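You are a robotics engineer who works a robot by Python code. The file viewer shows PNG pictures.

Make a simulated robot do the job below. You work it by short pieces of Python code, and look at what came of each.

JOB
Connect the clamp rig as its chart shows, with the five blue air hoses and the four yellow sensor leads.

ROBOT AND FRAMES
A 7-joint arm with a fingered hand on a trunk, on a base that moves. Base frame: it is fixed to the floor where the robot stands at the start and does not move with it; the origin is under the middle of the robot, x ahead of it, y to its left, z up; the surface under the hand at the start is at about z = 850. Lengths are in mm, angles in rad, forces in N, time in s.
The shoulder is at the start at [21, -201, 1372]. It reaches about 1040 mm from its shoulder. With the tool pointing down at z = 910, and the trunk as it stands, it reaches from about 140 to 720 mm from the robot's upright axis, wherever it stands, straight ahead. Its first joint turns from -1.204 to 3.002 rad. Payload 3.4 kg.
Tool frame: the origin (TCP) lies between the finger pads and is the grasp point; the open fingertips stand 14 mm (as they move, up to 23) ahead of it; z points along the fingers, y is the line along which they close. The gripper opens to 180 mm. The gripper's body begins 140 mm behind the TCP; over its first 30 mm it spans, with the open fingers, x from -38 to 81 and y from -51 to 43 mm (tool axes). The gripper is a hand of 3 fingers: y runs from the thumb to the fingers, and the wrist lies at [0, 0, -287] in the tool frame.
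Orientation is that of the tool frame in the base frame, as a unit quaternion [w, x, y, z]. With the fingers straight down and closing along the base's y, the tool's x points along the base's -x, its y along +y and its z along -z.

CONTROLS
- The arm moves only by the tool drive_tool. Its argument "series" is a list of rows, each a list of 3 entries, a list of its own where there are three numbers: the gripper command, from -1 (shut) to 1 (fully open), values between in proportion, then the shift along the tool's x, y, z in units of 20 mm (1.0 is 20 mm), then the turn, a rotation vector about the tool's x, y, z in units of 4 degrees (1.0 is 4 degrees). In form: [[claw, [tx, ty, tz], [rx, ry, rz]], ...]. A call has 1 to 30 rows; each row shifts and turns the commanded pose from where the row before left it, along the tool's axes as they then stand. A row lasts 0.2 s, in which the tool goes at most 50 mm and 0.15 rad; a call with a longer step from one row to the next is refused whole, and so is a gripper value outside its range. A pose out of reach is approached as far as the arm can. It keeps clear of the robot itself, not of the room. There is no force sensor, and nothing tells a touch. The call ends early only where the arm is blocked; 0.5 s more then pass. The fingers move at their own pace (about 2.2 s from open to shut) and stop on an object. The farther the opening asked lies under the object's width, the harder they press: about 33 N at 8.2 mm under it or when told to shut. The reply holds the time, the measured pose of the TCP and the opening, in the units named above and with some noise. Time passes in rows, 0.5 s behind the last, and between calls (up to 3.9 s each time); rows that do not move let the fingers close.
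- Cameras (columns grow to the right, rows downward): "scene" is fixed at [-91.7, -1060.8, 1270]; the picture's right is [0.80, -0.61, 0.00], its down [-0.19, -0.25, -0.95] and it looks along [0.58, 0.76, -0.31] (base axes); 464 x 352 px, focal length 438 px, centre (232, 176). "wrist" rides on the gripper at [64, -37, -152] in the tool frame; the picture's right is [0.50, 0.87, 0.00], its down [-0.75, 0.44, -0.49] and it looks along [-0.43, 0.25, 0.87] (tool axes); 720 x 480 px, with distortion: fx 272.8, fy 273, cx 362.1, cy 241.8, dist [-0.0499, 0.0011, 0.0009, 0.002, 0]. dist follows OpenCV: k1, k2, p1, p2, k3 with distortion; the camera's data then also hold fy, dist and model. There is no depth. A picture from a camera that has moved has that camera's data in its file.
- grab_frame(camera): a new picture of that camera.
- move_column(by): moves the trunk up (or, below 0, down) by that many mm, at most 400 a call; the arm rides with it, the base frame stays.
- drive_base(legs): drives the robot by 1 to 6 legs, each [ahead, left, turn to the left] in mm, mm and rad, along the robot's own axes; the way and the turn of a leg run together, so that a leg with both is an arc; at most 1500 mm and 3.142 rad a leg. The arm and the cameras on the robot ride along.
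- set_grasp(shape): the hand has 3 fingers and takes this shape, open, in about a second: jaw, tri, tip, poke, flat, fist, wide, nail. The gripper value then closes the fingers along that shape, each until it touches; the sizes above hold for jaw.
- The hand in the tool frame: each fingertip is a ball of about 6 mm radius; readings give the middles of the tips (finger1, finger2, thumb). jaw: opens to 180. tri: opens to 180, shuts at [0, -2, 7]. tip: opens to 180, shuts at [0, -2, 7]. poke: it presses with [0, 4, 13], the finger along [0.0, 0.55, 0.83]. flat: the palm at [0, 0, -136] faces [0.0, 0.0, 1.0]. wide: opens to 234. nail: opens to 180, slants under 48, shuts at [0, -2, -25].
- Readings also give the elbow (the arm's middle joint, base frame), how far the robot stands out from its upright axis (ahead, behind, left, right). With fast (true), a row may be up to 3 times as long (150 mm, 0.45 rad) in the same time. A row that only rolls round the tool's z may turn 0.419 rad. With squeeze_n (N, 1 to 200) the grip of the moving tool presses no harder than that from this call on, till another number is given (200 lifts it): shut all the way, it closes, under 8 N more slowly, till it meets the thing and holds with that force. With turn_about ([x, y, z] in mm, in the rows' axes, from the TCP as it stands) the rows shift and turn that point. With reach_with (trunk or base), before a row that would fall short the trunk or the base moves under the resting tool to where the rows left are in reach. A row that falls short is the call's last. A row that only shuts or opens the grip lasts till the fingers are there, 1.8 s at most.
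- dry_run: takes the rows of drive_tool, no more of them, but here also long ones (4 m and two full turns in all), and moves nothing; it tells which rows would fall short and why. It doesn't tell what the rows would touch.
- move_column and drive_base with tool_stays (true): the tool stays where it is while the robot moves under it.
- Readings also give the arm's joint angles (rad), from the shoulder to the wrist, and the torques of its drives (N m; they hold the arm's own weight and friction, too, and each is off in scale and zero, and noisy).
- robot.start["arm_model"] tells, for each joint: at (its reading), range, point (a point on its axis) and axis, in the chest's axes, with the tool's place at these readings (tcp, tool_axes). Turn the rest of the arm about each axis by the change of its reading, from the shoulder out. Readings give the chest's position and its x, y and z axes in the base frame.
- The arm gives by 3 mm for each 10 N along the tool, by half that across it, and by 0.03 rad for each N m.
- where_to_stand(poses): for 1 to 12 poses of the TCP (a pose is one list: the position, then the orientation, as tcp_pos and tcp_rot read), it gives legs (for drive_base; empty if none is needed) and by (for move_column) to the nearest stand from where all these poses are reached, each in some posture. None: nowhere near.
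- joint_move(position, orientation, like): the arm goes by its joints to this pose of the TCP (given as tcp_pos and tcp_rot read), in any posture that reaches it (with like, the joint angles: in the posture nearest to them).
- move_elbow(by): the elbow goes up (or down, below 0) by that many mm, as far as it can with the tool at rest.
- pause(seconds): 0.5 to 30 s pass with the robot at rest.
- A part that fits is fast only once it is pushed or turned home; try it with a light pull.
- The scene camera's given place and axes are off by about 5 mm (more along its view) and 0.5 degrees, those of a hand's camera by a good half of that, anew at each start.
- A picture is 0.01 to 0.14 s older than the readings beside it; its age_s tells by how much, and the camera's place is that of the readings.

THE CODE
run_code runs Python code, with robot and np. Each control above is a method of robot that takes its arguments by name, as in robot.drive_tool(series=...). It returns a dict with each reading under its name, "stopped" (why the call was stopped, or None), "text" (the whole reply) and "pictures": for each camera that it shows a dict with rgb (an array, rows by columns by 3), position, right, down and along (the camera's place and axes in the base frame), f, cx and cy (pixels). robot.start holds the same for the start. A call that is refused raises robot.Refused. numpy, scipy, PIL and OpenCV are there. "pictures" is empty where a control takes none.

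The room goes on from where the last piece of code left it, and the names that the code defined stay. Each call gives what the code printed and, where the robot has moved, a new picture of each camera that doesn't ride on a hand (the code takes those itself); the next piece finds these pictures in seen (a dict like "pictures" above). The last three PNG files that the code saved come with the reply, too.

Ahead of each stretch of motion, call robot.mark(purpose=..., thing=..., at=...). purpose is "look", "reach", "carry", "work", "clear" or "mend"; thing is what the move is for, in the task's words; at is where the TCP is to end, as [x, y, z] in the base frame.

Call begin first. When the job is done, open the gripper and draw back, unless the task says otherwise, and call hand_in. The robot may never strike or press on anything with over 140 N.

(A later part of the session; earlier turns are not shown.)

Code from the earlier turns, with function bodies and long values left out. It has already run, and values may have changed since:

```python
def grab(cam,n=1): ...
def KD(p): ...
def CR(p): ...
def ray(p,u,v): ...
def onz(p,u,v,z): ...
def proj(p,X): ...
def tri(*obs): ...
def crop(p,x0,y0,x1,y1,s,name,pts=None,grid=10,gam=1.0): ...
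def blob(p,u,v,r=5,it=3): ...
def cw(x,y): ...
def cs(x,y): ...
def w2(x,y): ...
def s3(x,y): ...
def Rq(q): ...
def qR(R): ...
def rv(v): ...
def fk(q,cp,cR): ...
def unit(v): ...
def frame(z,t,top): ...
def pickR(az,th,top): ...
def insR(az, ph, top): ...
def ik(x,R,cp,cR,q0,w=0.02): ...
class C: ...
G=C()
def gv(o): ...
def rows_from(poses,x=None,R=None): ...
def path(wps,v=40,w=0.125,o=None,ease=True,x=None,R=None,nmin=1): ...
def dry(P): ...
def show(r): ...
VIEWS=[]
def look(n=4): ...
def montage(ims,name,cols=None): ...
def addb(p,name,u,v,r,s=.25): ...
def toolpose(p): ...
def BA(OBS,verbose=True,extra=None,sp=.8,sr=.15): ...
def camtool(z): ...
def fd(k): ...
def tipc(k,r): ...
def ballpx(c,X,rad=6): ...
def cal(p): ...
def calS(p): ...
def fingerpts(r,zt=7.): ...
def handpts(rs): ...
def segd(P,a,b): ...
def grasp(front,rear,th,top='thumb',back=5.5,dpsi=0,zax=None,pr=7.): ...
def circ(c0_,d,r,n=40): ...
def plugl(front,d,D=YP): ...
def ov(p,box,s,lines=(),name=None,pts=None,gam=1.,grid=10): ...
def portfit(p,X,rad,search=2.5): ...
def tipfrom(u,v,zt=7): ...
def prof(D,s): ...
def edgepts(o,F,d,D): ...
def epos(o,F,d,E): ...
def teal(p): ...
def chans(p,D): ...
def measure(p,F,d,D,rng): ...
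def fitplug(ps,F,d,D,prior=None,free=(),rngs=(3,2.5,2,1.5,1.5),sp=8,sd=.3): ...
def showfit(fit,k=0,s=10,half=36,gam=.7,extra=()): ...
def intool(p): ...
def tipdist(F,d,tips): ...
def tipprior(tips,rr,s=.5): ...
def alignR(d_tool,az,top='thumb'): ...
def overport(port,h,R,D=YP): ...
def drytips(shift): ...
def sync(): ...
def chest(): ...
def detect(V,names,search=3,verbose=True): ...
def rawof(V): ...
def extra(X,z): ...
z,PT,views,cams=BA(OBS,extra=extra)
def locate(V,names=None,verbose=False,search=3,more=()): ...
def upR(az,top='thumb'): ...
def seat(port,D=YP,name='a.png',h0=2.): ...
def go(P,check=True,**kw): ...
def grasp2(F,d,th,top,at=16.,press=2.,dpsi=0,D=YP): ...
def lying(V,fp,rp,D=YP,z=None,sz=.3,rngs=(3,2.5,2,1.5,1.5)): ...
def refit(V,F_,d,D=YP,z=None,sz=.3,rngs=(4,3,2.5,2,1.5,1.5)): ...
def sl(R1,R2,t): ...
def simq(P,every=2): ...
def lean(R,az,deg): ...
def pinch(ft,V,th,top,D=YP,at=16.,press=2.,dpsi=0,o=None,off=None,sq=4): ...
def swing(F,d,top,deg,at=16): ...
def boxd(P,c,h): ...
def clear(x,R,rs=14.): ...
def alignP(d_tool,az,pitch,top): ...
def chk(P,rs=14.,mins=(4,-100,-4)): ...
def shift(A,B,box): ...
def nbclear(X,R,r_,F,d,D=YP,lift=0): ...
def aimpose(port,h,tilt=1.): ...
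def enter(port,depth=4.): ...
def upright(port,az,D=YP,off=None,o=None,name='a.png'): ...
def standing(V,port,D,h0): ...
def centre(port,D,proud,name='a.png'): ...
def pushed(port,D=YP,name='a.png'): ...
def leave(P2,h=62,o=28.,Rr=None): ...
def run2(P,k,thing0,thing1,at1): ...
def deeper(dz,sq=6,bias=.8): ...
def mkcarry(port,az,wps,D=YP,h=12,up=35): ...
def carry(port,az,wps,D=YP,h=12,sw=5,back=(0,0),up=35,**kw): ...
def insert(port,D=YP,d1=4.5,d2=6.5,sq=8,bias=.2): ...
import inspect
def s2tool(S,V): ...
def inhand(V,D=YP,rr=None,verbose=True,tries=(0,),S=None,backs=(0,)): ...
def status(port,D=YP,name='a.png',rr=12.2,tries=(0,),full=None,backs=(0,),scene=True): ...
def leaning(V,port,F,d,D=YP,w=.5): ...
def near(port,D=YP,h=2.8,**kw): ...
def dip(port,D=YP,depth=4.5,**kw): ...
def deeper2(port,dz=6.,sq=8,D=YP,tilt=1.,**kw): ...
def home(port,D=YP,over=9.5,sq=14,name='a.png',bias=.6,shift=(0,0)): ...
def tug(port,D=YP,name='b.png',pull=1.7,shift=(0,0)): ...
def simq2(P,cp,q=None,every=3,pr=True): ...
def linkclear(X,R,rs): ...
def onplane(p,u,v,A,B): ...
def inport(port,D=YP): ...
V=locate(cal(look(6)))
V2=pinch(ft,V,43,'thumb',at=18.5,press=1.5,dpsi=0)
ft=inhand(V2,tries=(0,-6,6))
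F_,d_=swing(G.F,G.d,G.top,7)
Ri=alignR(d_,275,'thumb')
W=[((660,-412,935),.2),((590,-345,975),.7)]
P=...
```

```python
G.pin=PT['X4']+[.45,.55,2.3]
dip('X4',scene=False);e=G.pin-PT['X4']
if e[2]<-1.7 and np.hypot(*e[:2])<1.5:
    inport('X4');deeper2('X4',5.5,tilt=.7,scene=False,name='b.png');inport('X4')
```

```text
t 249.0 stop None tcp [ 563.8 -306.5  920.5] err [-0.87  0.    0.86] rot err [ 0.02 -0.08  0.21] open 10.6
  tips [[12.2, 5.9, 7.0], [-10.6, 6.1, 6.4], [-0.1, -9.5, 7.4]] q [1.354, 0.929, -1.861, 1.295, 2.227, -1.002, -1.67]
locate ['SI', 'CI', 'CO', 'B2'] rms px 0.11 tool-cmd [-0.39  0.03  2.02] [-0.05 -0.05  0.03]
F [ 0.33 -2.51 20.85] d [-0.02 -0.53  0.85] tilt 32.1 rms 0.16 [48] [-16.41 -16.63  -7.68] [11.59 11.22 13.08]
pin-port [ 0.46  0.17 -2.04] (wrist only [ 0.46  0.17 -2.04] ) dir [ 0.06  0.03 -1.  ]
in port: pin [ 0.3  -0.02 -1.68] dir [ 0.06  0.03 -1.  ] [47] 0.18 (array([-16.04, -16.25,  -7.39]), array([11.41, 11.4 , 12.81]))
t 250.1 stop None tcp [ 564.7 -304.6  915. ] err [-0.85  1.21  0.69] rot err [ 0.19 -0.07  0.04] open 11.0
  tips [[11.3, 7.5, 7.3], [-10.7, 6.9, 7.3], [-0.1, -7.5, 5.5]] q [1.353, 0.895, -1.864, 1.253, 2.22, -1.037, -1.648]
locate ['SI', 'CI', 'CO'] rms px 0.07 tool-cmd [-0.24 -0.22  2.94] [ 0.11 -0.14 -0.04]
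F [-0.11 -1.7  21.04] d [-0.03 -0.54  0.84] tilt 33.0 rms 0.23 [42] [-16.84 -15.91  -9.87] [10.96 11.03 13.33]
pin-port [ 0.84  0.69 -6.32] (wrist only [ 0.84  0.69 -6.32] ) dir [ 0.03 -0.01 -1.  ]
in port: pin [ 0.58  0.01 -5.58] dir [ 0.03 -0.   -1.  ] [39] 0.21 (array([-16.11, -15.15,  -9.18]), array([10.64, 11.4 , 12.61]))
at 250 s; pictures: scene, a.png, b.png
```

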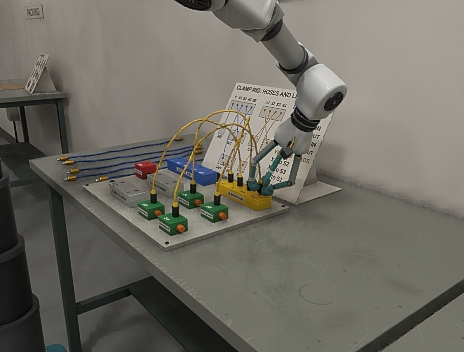

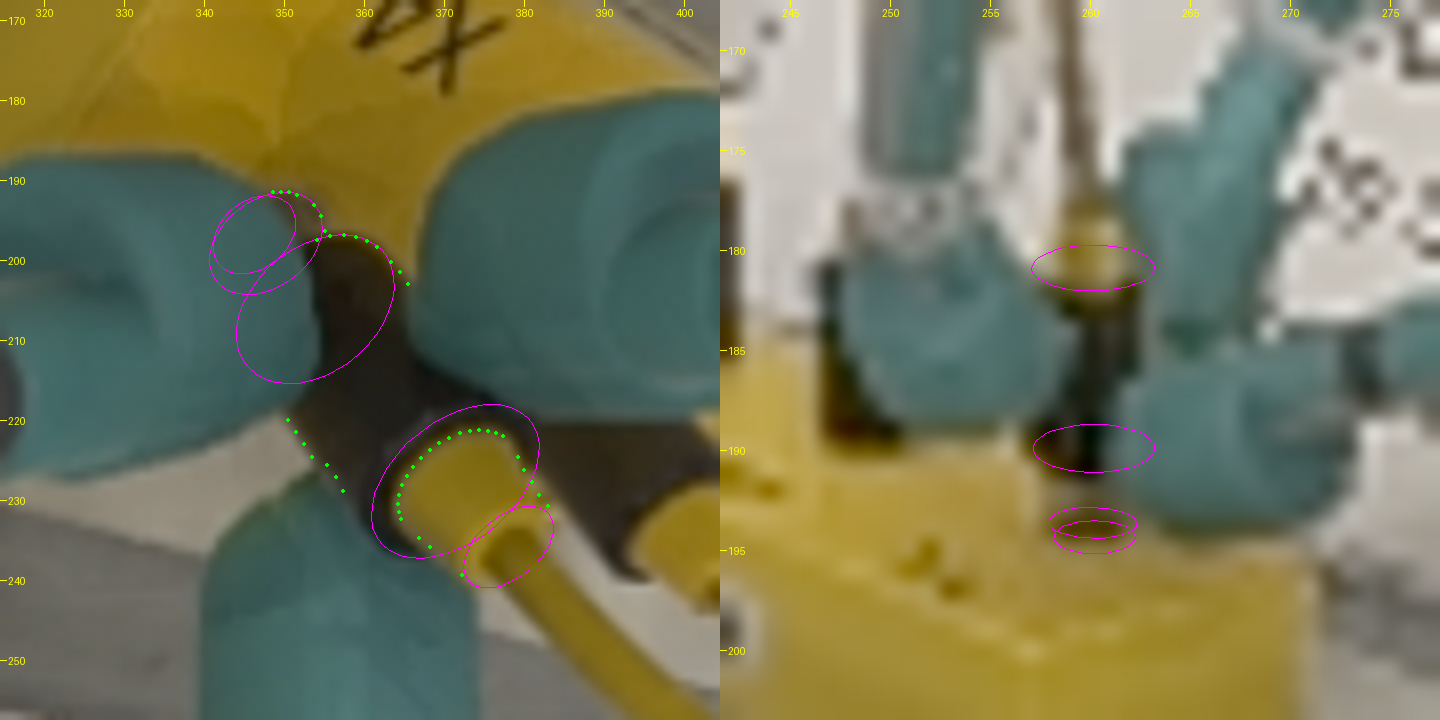

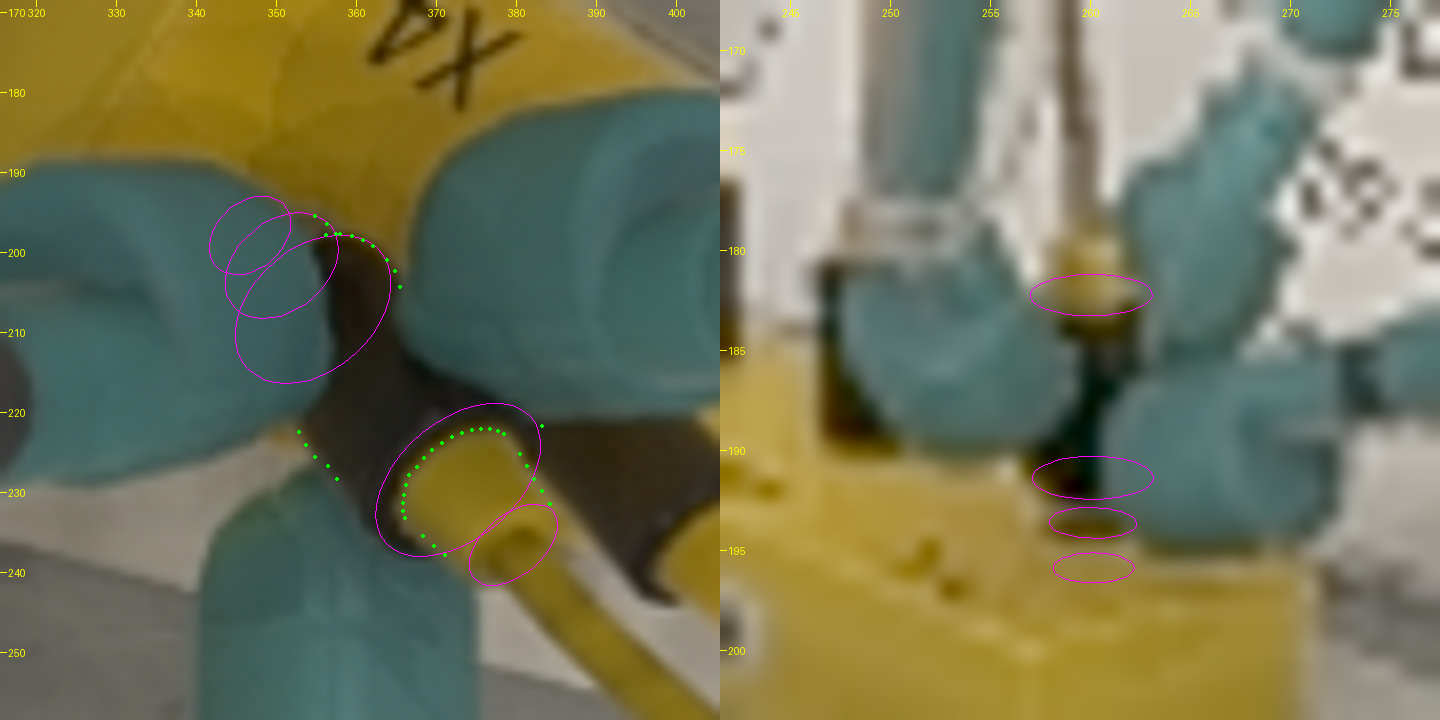

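```python
G.pin[2]-=.4
V=upright('X4',278,off=np.array([-.2,.3,1.]))
if V is not None and np.hypot(*G.ft['d'][:2])<.12:
    V=home('X4',shift=(-1,0),name='b.png')
```

```text
rows 7 min clearance chart/rig/table [76.05 -3.64 42.86] [0 0 0]
every row is in reach
t 252.1 stop None tcp [ 562.2 -298.5  922.9] err [-1.7  -1.12  1.  ] rot err [ 0.13 -0.22  0.02] open 26.8
  tips [[17.0, 9.9, 6.3], [-16.9, 10.0, 6.5], [-0.1, -18.7, 7.3]] q [1.571, 0.824, -2.162, 1.707, 1.473, -0.984, -0.794]
locate ['CI', 'CO', 'B1'] rms px 0.04 tool-cmd [-1.32 -0.24  1.07] [ 0.04 -0.25 -0.03]
front-port [-0.08  0.3   7.73] [ 0.05 -0.   -1.  ] [0.3  0.23 0.93 0.   0.01] 0.43 [89] tcp-port [-1.12 -0.54 29.99]
t 254.5 stop None tcp [ 565.9 -297.8  914.7] err [ 1.82 -0.36  8.22] rot err [-0.31 -0.27 -0.09] open 10.9
  tips [[10.7, 5.9, 7.1], [-9.4, 6.0, 6.4], [0.6, -10.3, 6.0]] q [1.55, 0.805, -2.157, 1.674, 1.475, -0.979, -0.805]
locate ['CI', 'CO', 'A2', 'B1'] rms px 0.06 tool-cmd [ 1.06 -0.2   8.91] [-0.3  -0.39 -0.  ]
tcp-port [ 1.43 -0.56 22.41] hand sank 7.6 (was proud 5.9), force about 26 N | fit [ 0.37 -0.26  3.48] [ 0.03 -0.   -1.  ]
at 254 s; pictures: scene, a.png, b.png
```

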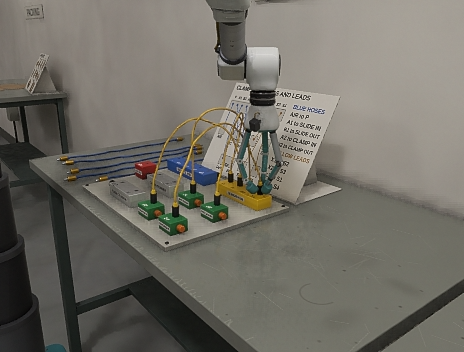

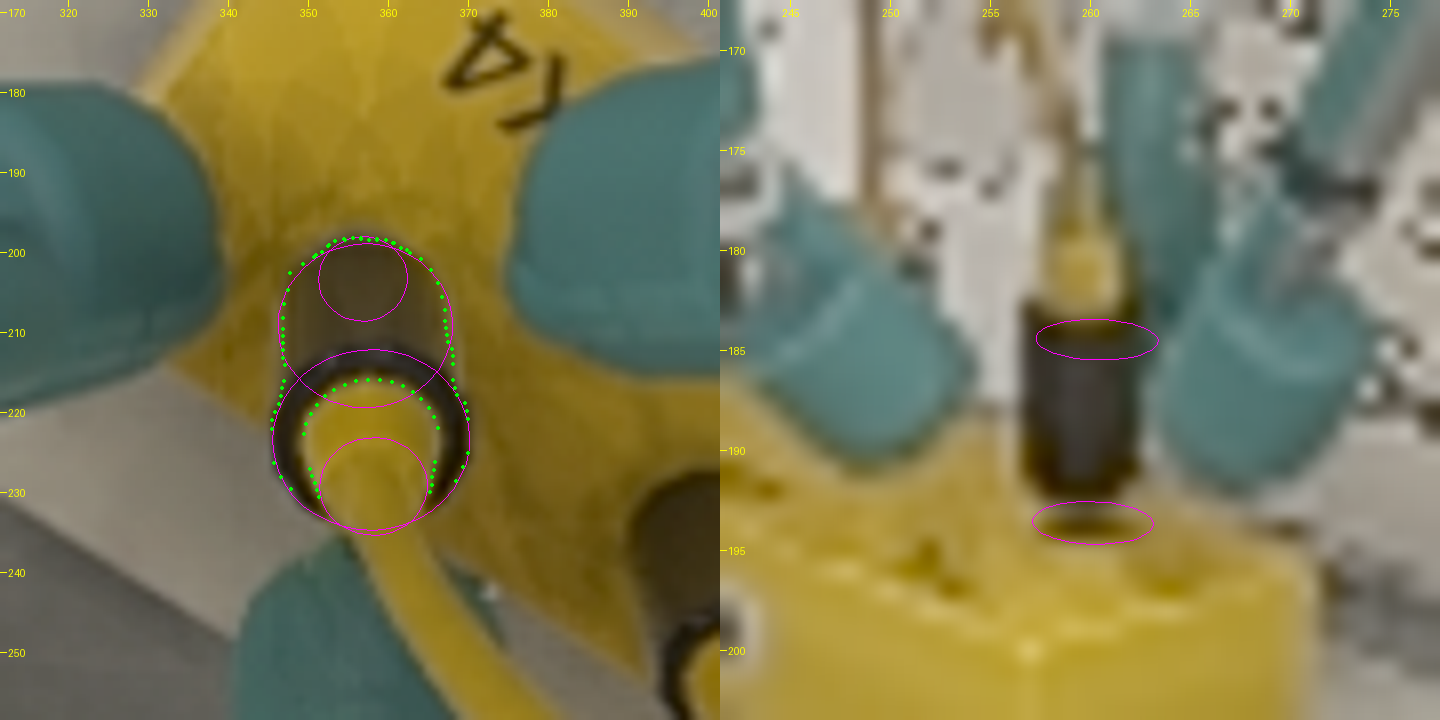

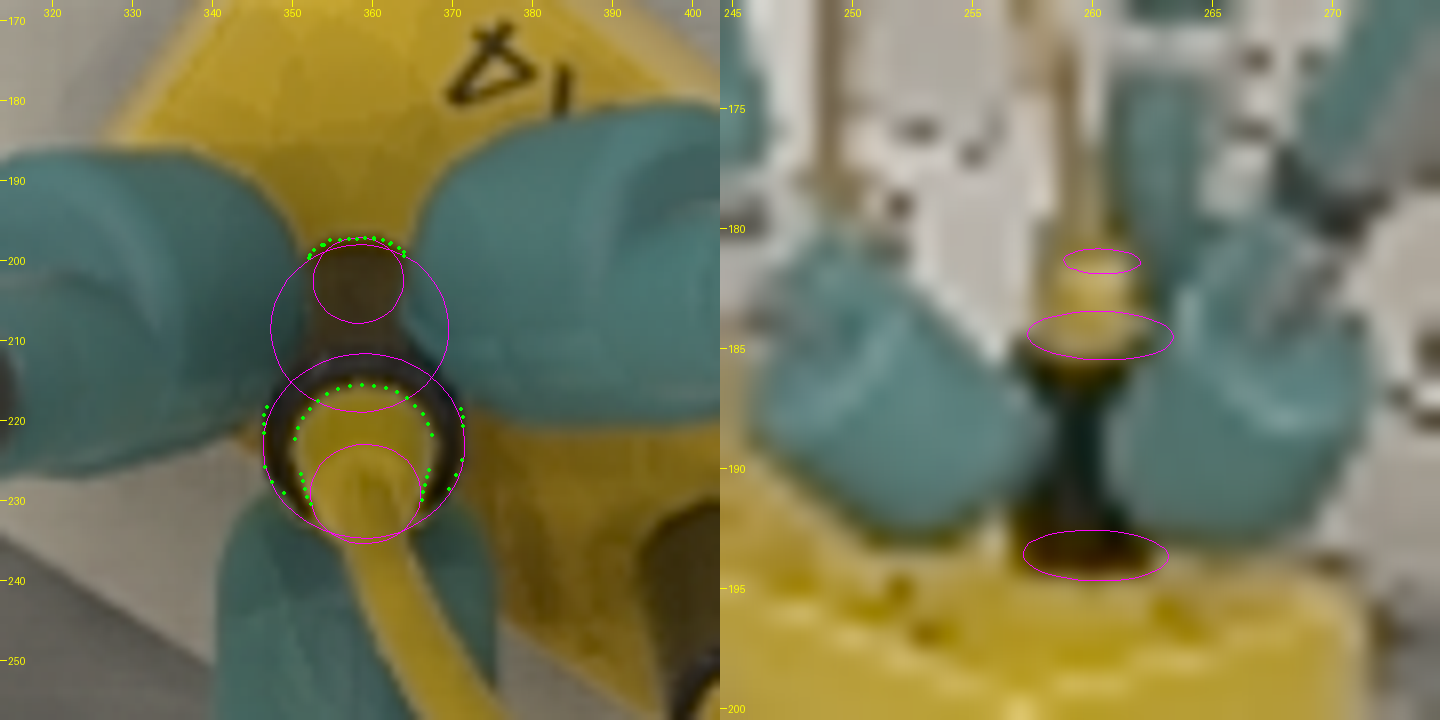

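```python
tug('X4',shift=(0,0),pull=2.0)
S=calS(grab('scene',32));crop(S,40,125,220,205,8,'a.png',grid=10);print(len(VIEWS))
```

```text
t 255.6 stop None tcp [ 563.1 -297.5  915.9] err [-0.98 -0.06 -2.29] rot err [0.01 0.09 0.14] open 10.0
  tips [[10.7, 5.9, 7.1], [-10.3, 5.9, 7.4], [-0.4, -10.2, 6.1]] q [1.555, 0.815, -2.152, 1.688, 1.477, -0.99, -0.805]
locate ['CI', 'CO', 'A2', 'B1'] rms px 0.10 tool-cmd [ 0.63 -0.51 -1.02] [-0.04 -0.    0.1 ]
tcp-port [ 1.01 -0.87 24.19] hand sank 5.8 (was proud 5.9), force about -7 N | fit [ 0.22 -0.16  3.16] [ 0.04  0.   -1.  ]
rose by 1.8 under the pull
106
at 256 s; pictures: scene, b.png, a.png
```

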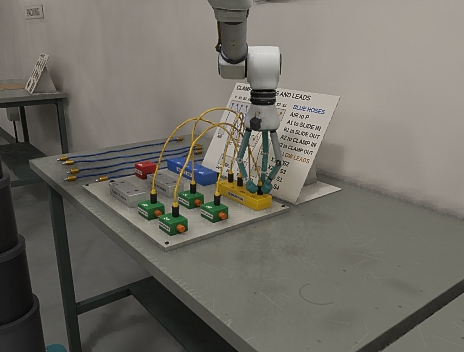

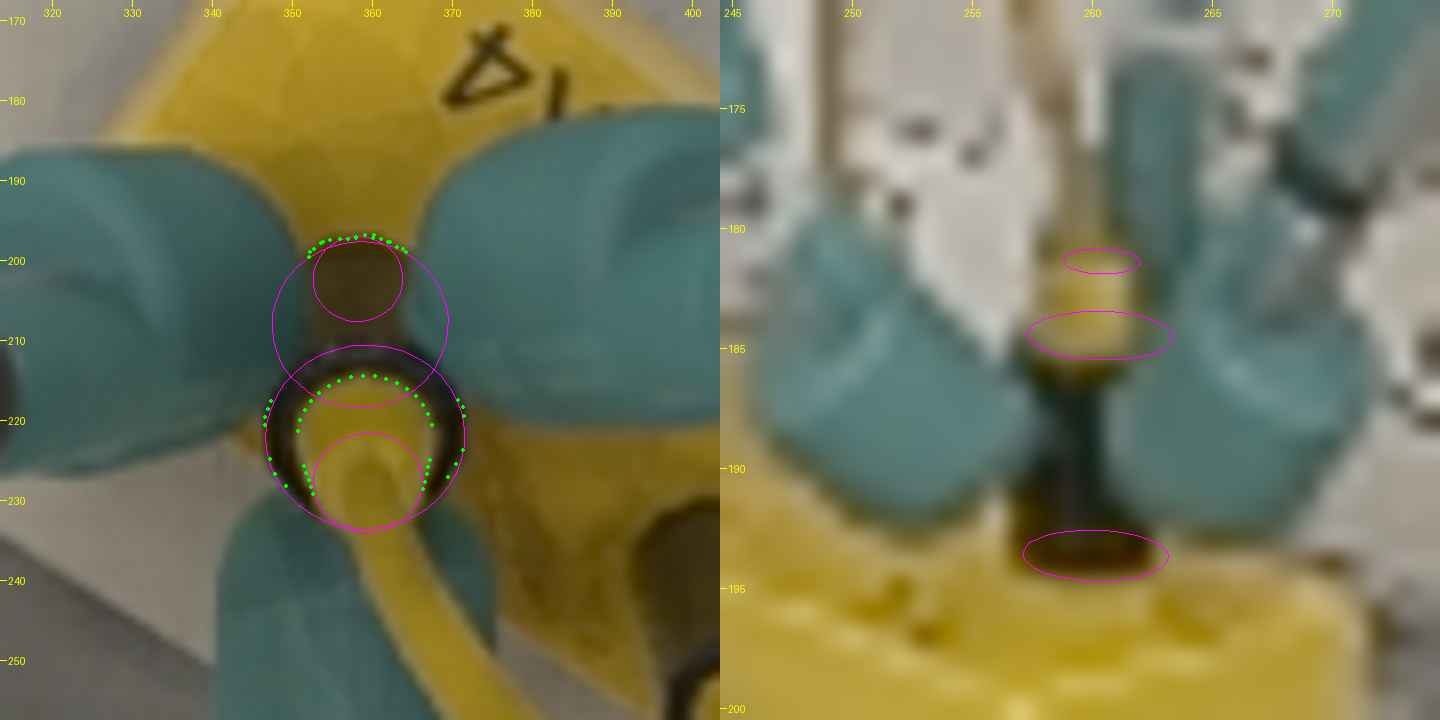

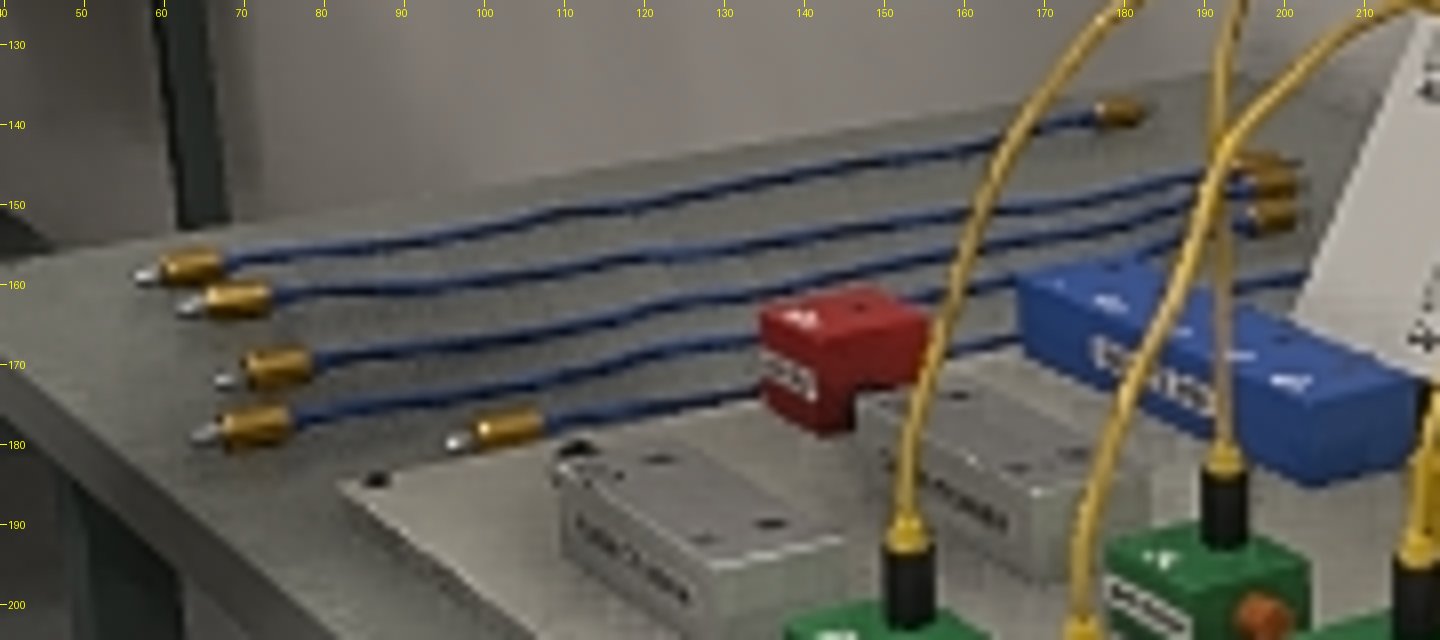

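```python
for nm,a,b in [('h5',(59.8,158.2),(67.2,157.4)),('h4',(65.3,162.2),(73.3,161.8)),('h3',(70.2,170.7),(78.4,169.9)),('h2',(67.3,178.2),(75.8,177.3)),('h1',(98.8,178.4),(107.2,177.4)),('f5',(182.3,138),(176.6,138.7)),('f4',(200.5,144.7),(194,145.2)),('f3',(201.5,147.4),(196,148)),('f2',(201.5,151.2),(195.8,151.8))]:
    A=onz(S,*a,857.5);B=onz(S,*b,857.5);print(nm,A,B,np.linalg.norm(A-B).round(1),np.degrees(np.arctan2(*(A-B)[1::-1])).round())
print('AIR',onz(S,146.8,163,897),onz(S,146.8,163,901),'SO',onz(S,121.8,181.8,897),'SI',onz(S,135.7,189.9,897),'screw',onz(S,86.5,184.4,864),'corner',onz(S,82,185,863))
print('table left edge',onz(S,68,152.2,851),onz(S,130,142.5,851),onz(S,195,133.2,851),onz(S,40,171,851),onz(S,72,202,851))
# earlier wrist views that show the hoses
cand=[]
for i,v in enumerate(VIEWS):
    try:V_=cal(v)
    except Exception as e:continue
    X=np.array([340,150,857.]);c=(X-V_['position'])@CR(V_)
    if c[2]>0 and np.hypot(*c[:2])/c[2]<1.8:
        u=proj(V_,X)[0]
        if 0<u[0]<720 and 0<u[1]<480:cand.append((i,u.round(),round(np.linalg.norm(c)),V_['position'].round()))
for c in cand:print(c)
```

```text
h5 [295.88 453.86 857.5 ] [319.51 448.97 857.5 ] 24.1 168.0
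h4 [296.12 392.86 857.5 ] [319.11 381.74 857.5 ] 25.5 154.0
h3 [279.48 287.59 857.5 ] [302.9  280.68 857.5 ] 24.4 164.0
h2 [249.14 217.66 857.5 ] [272.22 211.14 857.5 ] 24.0 164.0
h1 [323.74 160.02 857.5 ] [347.38 154.24 857.5 ] 24.3 166.0
f5 [789.97 465.21 857.5 ] [764.94 468.28 857.5 ] 25.2 -7.0
f4 [788.99 325.79 857.5 ] [764.64 334.03 857.5 ] 25.7 -19.0
f3 [769.42 288.39 857.5 ] [747.94 293.1  857.5 ] 22.0 -12.0
f2 [739.25 241.69 857.5 ] [718.02 246.92 857.5 ] 21.9 -14.0
AIR [452.75  99.03 897.  ] [446.88  86.57 901.  ] SO [321.92 -20.59 897.  ] SI [324.56 -99.98 897.  ] screw [269.98 109.54 864.  ] corner [258.99 114.9  863.  ]
table left edge [350.21 542.43 851.  ] [595.77 545.87 851.  ] [895.07 535.36 851.  ] [207.28 362.82 851.  ] [203.79  32.4  851.  ]
(0, array([591., 293.]), 808, array([ 260., -506., 1321.]))
(81, array([558., 104.]), 591, array([ 506., -390., 1031.]))
(82, array([582., 112.]), 587, array([ 502., -389., 1025.]))
(83, array([588., 114.]), 587, array([ 501., -391., 1019.]))
(84, array([619., 129.]), 577, array([ 498., -379., 1025.]))
(99, array([568., 160.]), 632, array([ 515., -430., 1038.]))
(100, array([586., 167.]), 627, array([ 515., -427., 1032.]))
(101, array([589., 170.]), 624, array([ 512., -425., 1027.]))
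(102, array([591., 172.]), 622, array([ 516., -422., 1026.]))
at 256 s; pictures: none, as the robot has not moved
```

```python
print({k:v for k,v in robot.start.items() if k not in('pictures','text','arm_model')})
def ony(p,u,v,y):
    d=ray(p,u,v);o=np.array(p['position']);return o+d*(y-o[1])/d[1]
for uv in[(48,190),(62,195),(66,330),(80,330)]:print(uv,ony(S,*uv,520).round(),ony(S,*uv,480).round())
crop(S,0,130,200,352,5,'a.png',grid=20,gam=.6) if 'gam' in inspect.signature(crop).parameters else crop(S,0,130,200,352,5,'a.png',grid=20)
cand=[]
for i,v in enumerate(VIEWS):
    V_=cal(v);X=np.array([200,0,200.]);c=(X-V_['position'])@CR(V_)
    if c[2]>0 and np.hypot(*c[:2])/c[2]<1.8:
        u=proj(V_,X)[0]
        if 0<u[0]<720 and 0<u[1]<480:cand.append((i,u.round().tolist(),V_['position'].round().tolist()))
print(cand)
crop(cal(VIEWS[0]),0,0,720,480,2,'b.png',grid=50)
```

```text
{'stopped': None, 'time_s': 0.0, 'tcp_pos': [323.7, -470.8, 1168.1], 'tcp_rot': [0.0, 0.0, 1.0, 0.0], 'opening': 179.8, 'shape': 'jaw', 'fingertips': [[82.4, 48.5, 6.2], [-83.2, 48.0, 6.9], [0.3, -96.2, 7.2]], 'joint angles': [1.297, 1.765, -1.038, 2.347, 1.787, -1.723, -0.96], 'joint torques': [4.57, 4.56, 7.97, -0.99, -0.68, -0.04, -0.09], 'elbow': [-20.2, -581.9, 1403.0], 'trunk travel left (down, up)': [-477.0, 65.0], 'robot x, y, heading': [-0.9, 1.3, 0.003], 'stands out': [416.0, 257.0, 238.0, 668.0], 'chest position': [0.8, -7.4, 1370.3], 'chest axes': [[1.0, 0.0, -0.0032], [0.0, 1.0, 0.006], [0.0032, -0.006, 1.0]]}
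(48, 190) [258. 520. 730.] [249. 480. 743.]
(62, 195) [304. 520. 700.] [294. 480. 714.]
(66, 330) [253. 520. 131.] [244. 480. 160.]
(80, 330) [307. 520. 107.] [297. 480. 136.]
[(0, [477.0, 147.0], [260.0, -506.0, 1321.0]), (1, [575.0, 166.0], [339.0, -400.0, 1214.0]), (2, [679.0, 87.0], [448.0, -371.0, 1048.0]), (3, [666.0, 67.0], [366.0, -356.0, 1016.0]), (4, [668.0, 62.0], [367.0, -357.0, 997.0]), (5, [667.0, 61.0], [369.0, -356.0, 996.0]), (6, [661.0, 73.0], [367.0, -355.0, 1041.0]), (7, [644.0, 53.0], [363.0, -358.0, 998.0]), (8, [648.0, 56.0], [359.0, -355.0, 999.0]), (9, [646.0, 56.0], [362.0, -357.0, 999.0]), (10, [645.0, 54.0], [364.0, -357.0, 998.0]), (11, [641.0, 59.0], [367.0, -359.0, 1030.0]), (33, [642.0, 37.0], [424.0, -389.0, 1024.0]), (34, [666.0, 37.0], [431.0, -383.0, 994.0]), (38, [236.0, 46.0], [467.0, -224.0, 1072.0]), (39, [239.0, 47.0], [466.0, -222.0, 1064.0]), (40, [241.0, 47.0], [467.0, -225.0, 1079.0]), (41, [238.0, 48.0], [468.0, -224.0, 1065.0]), (42, [240.0, 47.0], [468.0, -225.0, 1066.0]), (43, [604.0, 25.0], [453.0, -442.0, 1018.0]), (44, [606.0, 15.0], [454.0, -447.0, 992.0]), (49, [260.0, 64.0], [453.0, -121.0, 1072.0]), (50, [259.0, 65.0], [452.0, -120.0, 1064.0]), (51, [260.0, 64.0], [452.0, -119.0, 1067.0]), (59, [308.0, 43.0], [335.0, -122.0, 1072.0]), (60, [303.0, 45.0], [334.0, -121.0, 1065.0]), (61, [305.0, 45.0], [333.0, -121.0, 1066.0]), (85, [508.0, 41.0], [498.0, -290.0, 1074.0]), (86, [511.0, 37.0], [499.0, -289.0, 1065.0]), (87, [510.0, 39.0], [500.0, -290.0, 1067.0]), (103, [522.0, 80.0], [504.0, -340.0, 1073.0]), (104, [526.0, 80.0], [507.0, -339.0, 1066.0]), (105, [522.0, 81.0], [508.0, -340.0, 1068.0])]
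at 256 s; pictures: a.png, b.png
```

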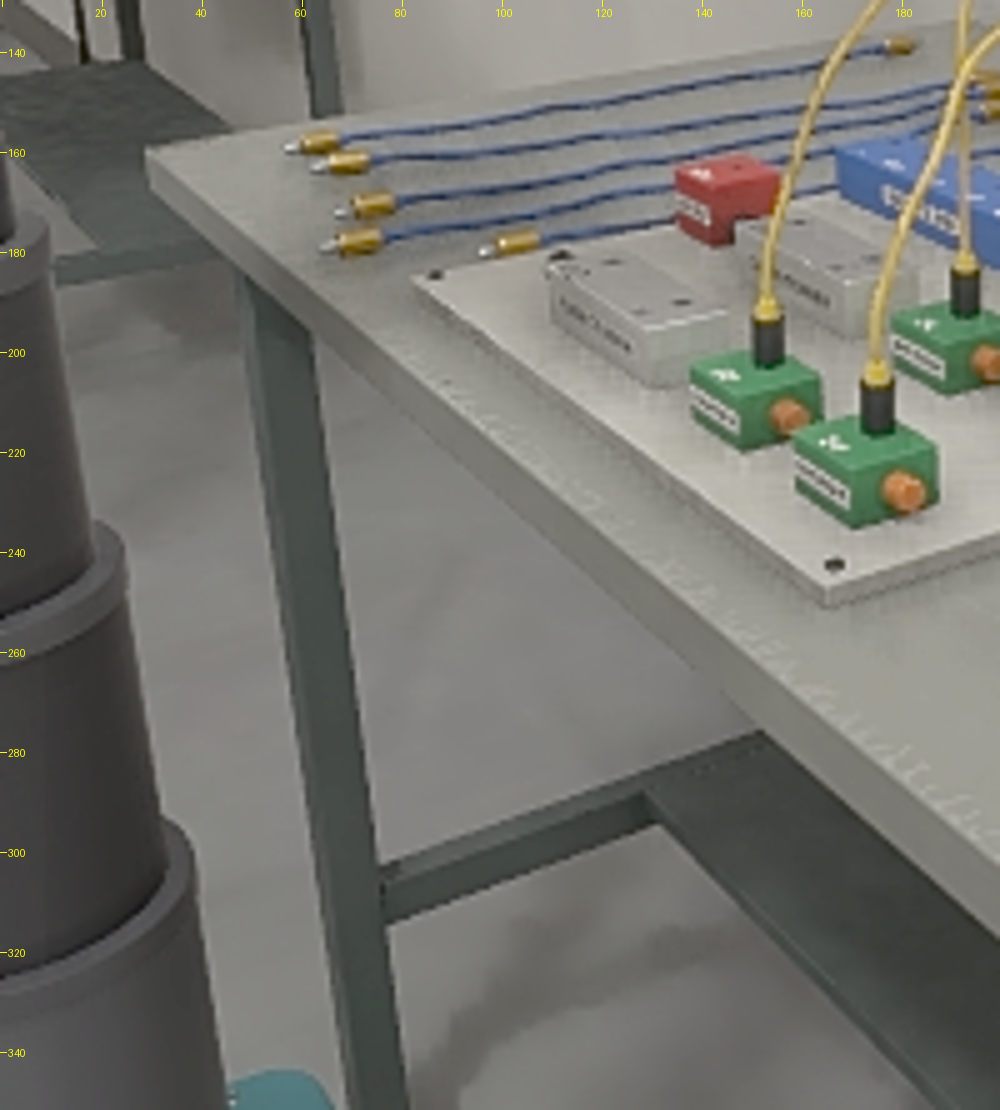

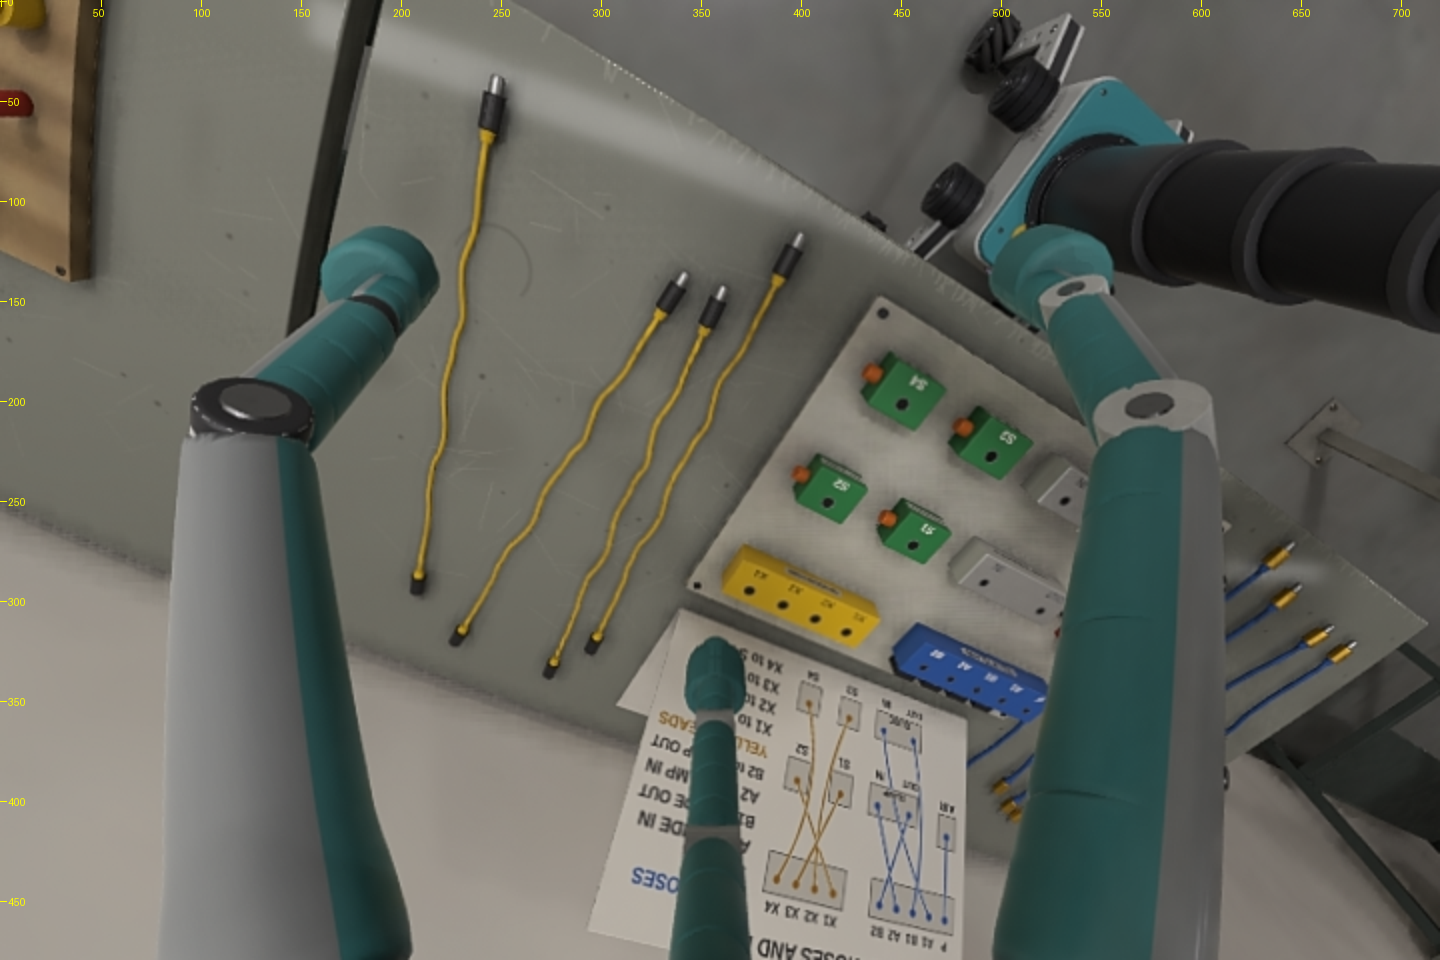

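```python
V0=cal(VIEWS[0])
print('post foot',[onz(V0,*uv,0).round() for uv in[(641,221),(667,198),(660,235)]])
print('wheels',[onz(V0,*uv,50).round() for uv in[(490,10),(483,30),(432,108),(440,115)]])
print('corner',onz(V0,713,311,851),tri([V0,S],[(713,311),(29,159.5)]) if True else 0)
crop(V0,590,255,720,380,10,'a.png',grid=10);crop(V0,470,345,540,420,12,'b.png',grid=10)
# which views show the hidden far plug of the innermost hose?
cand=[]
for i,v in enumerate(VIEWS):
    V_=cal(v);X=np.array([780,130,857.]);c=(X-V_['position'])@CR(V_)
    if c[2]>0 and np.hypot(*c[:2])/c[2]<1.8:
        u=proj(V_,X)[0]
        if 0<u[0]<720 and 0<u[1]<480:cand.append((i,u.round().tolist(),V_['position'].round().tolist()))
print(cand)
print([onz(S,*uv,854).round() for uv in[(115,176.5),(134,173.7),(158,168.2),(166,167.2),(194,160.4),(202,159.2)]],[onz(V0,*uv,854).round() for uv in[(510,361),(497,372),(484,382)]])
```

```text
post foot [array([  -3., 1171.,    0.]), array([-168., 1177.,    0.]), array([ -13., 1366.,    0.])]
wheels [array([-222., -227.,   50.]), array([-159., -207.,   50.]), array([ 167., -209.,   50.]), array([ 172., -163.,   50.])]
Traceback (most recent call last):
  File "code138", line 4, in <module>
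    print('corner',onz(V0,713,311,851),tri([V0,S],[(713,311),(29,159.5)]) if True else 0)
                                       ~~~^^^^^^^^^^^^^^^^^^^^^^^^^^^^^^^
  File "code2", line 24, in tri
    for p,u,v in obs:
        ^^^^^
ValueError: not enough values to unpack (expected 3, got 2)
at 256 s; pictures: none, as the robot has not moved
```

```python
print('corner',onz(V0,713,311,851),tri([(V0,713,311),(S,29,159.5)]))
crop(V0,590,255,720,380,8,'a.png',grid=10);crop(V0,470,345,540,420,10,'b.png',grid=10)
cand=[]
for i,v in enumerate(VIEWS):
    V_=cal(v);X=np.array([780,130,857.]);c=(X-V_['position'])@CR(V_)
    if c[2]>0 and np.hypot(*c[:2])/c[2]<1.8:
        u=proj(V_,X)[0]
        if 0<u[0]<720 and 0<u[1]<480:cand.append((i,u.round().tolist(),V_['position'].round().tolist()))
print(cand)
print([onz(S,*uv,854).round() for uv in[(115,176.5),(134,173.7),(158,168.2),(166,167.2),(194,160.4),(202,159.2)]],[onz(V0,*uv,854).round() for uv in[(510,361),(497,372),(484,382)]])
```

```text
Traceback (most recent call last):
  File "code139", line 1, in <module>
    print('corner',onz(V0,713,311,851),tri([(V0,713,311),(S,29,159.5)]))
                                       ~~~^^^^^^^^^^^^^^^^^^^^^^^^^^^^^
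  File "code2", line 24, in tri
    for p,u,v in obs:
        ^^^^^
ValueError: not enough values to unpack (expected 3, got 2)
at 256 s; pictures: none, as the robot has not moved
```

```python
print('corner',onz(V0,713,311,851),onz(S,29,159.5,851))
crop(V0,590,255,720,380,8,'a.png',grid=10);crop(V0,470,345,540,420,10,'b.png',grid=10)
cand=[]
for i,v in enumerate(VIEWS):
    V_=cal(v);X=np.array([780,130,857.]);c=(X-V_['position'])@CR(V_)
    if c[2]>0 and np.hypot(*c[:2])/c[2]<1.8:
        u=proj(V_,X)[0]
        if 0<u[0]<720 and 0<u[1]<480:cand.append((i,u.round().tolist(),V_['position'].round().tolist()))
print(cand)
print([onz(S,*uv,854).round() for uv in[(115,176.5),(134,173.7),(158,168.2),(166,167.2),(194,160.4),(202,159.2)]],[onz(V0,*uv,854).round() for uv in[(510,361),(497,372),(484,382)]])
```

```text
corner [208.48 528.35 851.  ] [211.43 524.39 851.  ]
[(0, [459.0, 392.0], [260.0, -506.0, 1321.0]), (13, [673.0, 39.0], [201.0, -239.0, 1039.0]), (14, [684.0, 42.0], [201.0, -238.0, 1021.0]), (15, [684.0, 43.0], [201.0, -237.0, 1020.0]), (16, [686.0, 44.0], [200.0, -238.0, 1016.0]), (17, [688.0, 44.0], [199.0, -239.0, 1010.0]), (81, [409.0, 295.0], [506.0, -390.0, 1031.0]), (82, [415.0, 297.0], [502.0, -389.0, 1025.0]), (83, [418.0, 299.0], [501.0, -391.0, 1019.0]), (84, [430.0, 312.0], [498.0, -379.0, 1025.0]), (85, [512.0, 422.0], [498.0, -290.0, 1074.0]), (86, [515.0, 426.0], [499.0, -289.0, 1065.0]), (87, [515.0, 426.0], [500.0, -290.0, 1067.0]), (99, [407.0, 316.0], [515.0, -430.0, 1038.0]), (100, [414.0, 320.0], [515.0, -427.0, 1032.0]), (101, [414.0, 323.0], [512.0, -425.0, 1027.0]), (102, [420.0, 331.0], [516.0, -422.0, 1026.0]), (103, [481.0, 441.0], [504.0, -340.0, 1073.0]), (104, [484.0, 447.0], [507.0, -339.0, 1066.0]), (105, [483.0, 446.0], [508.0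, -340.0, 1068.0])]
[array([373., 159., 854.]), array([432., 150., 854.]), array([518., 158., 854.]), array([544., 152., 854.]), array([660., 166., 854.]), array([690., 162., 854.])] [array([608., 163., 854.]), array([660., 166., 854.]), array([713., 166., 854.])]
at 256 s; pictures: a.png, b.png
```

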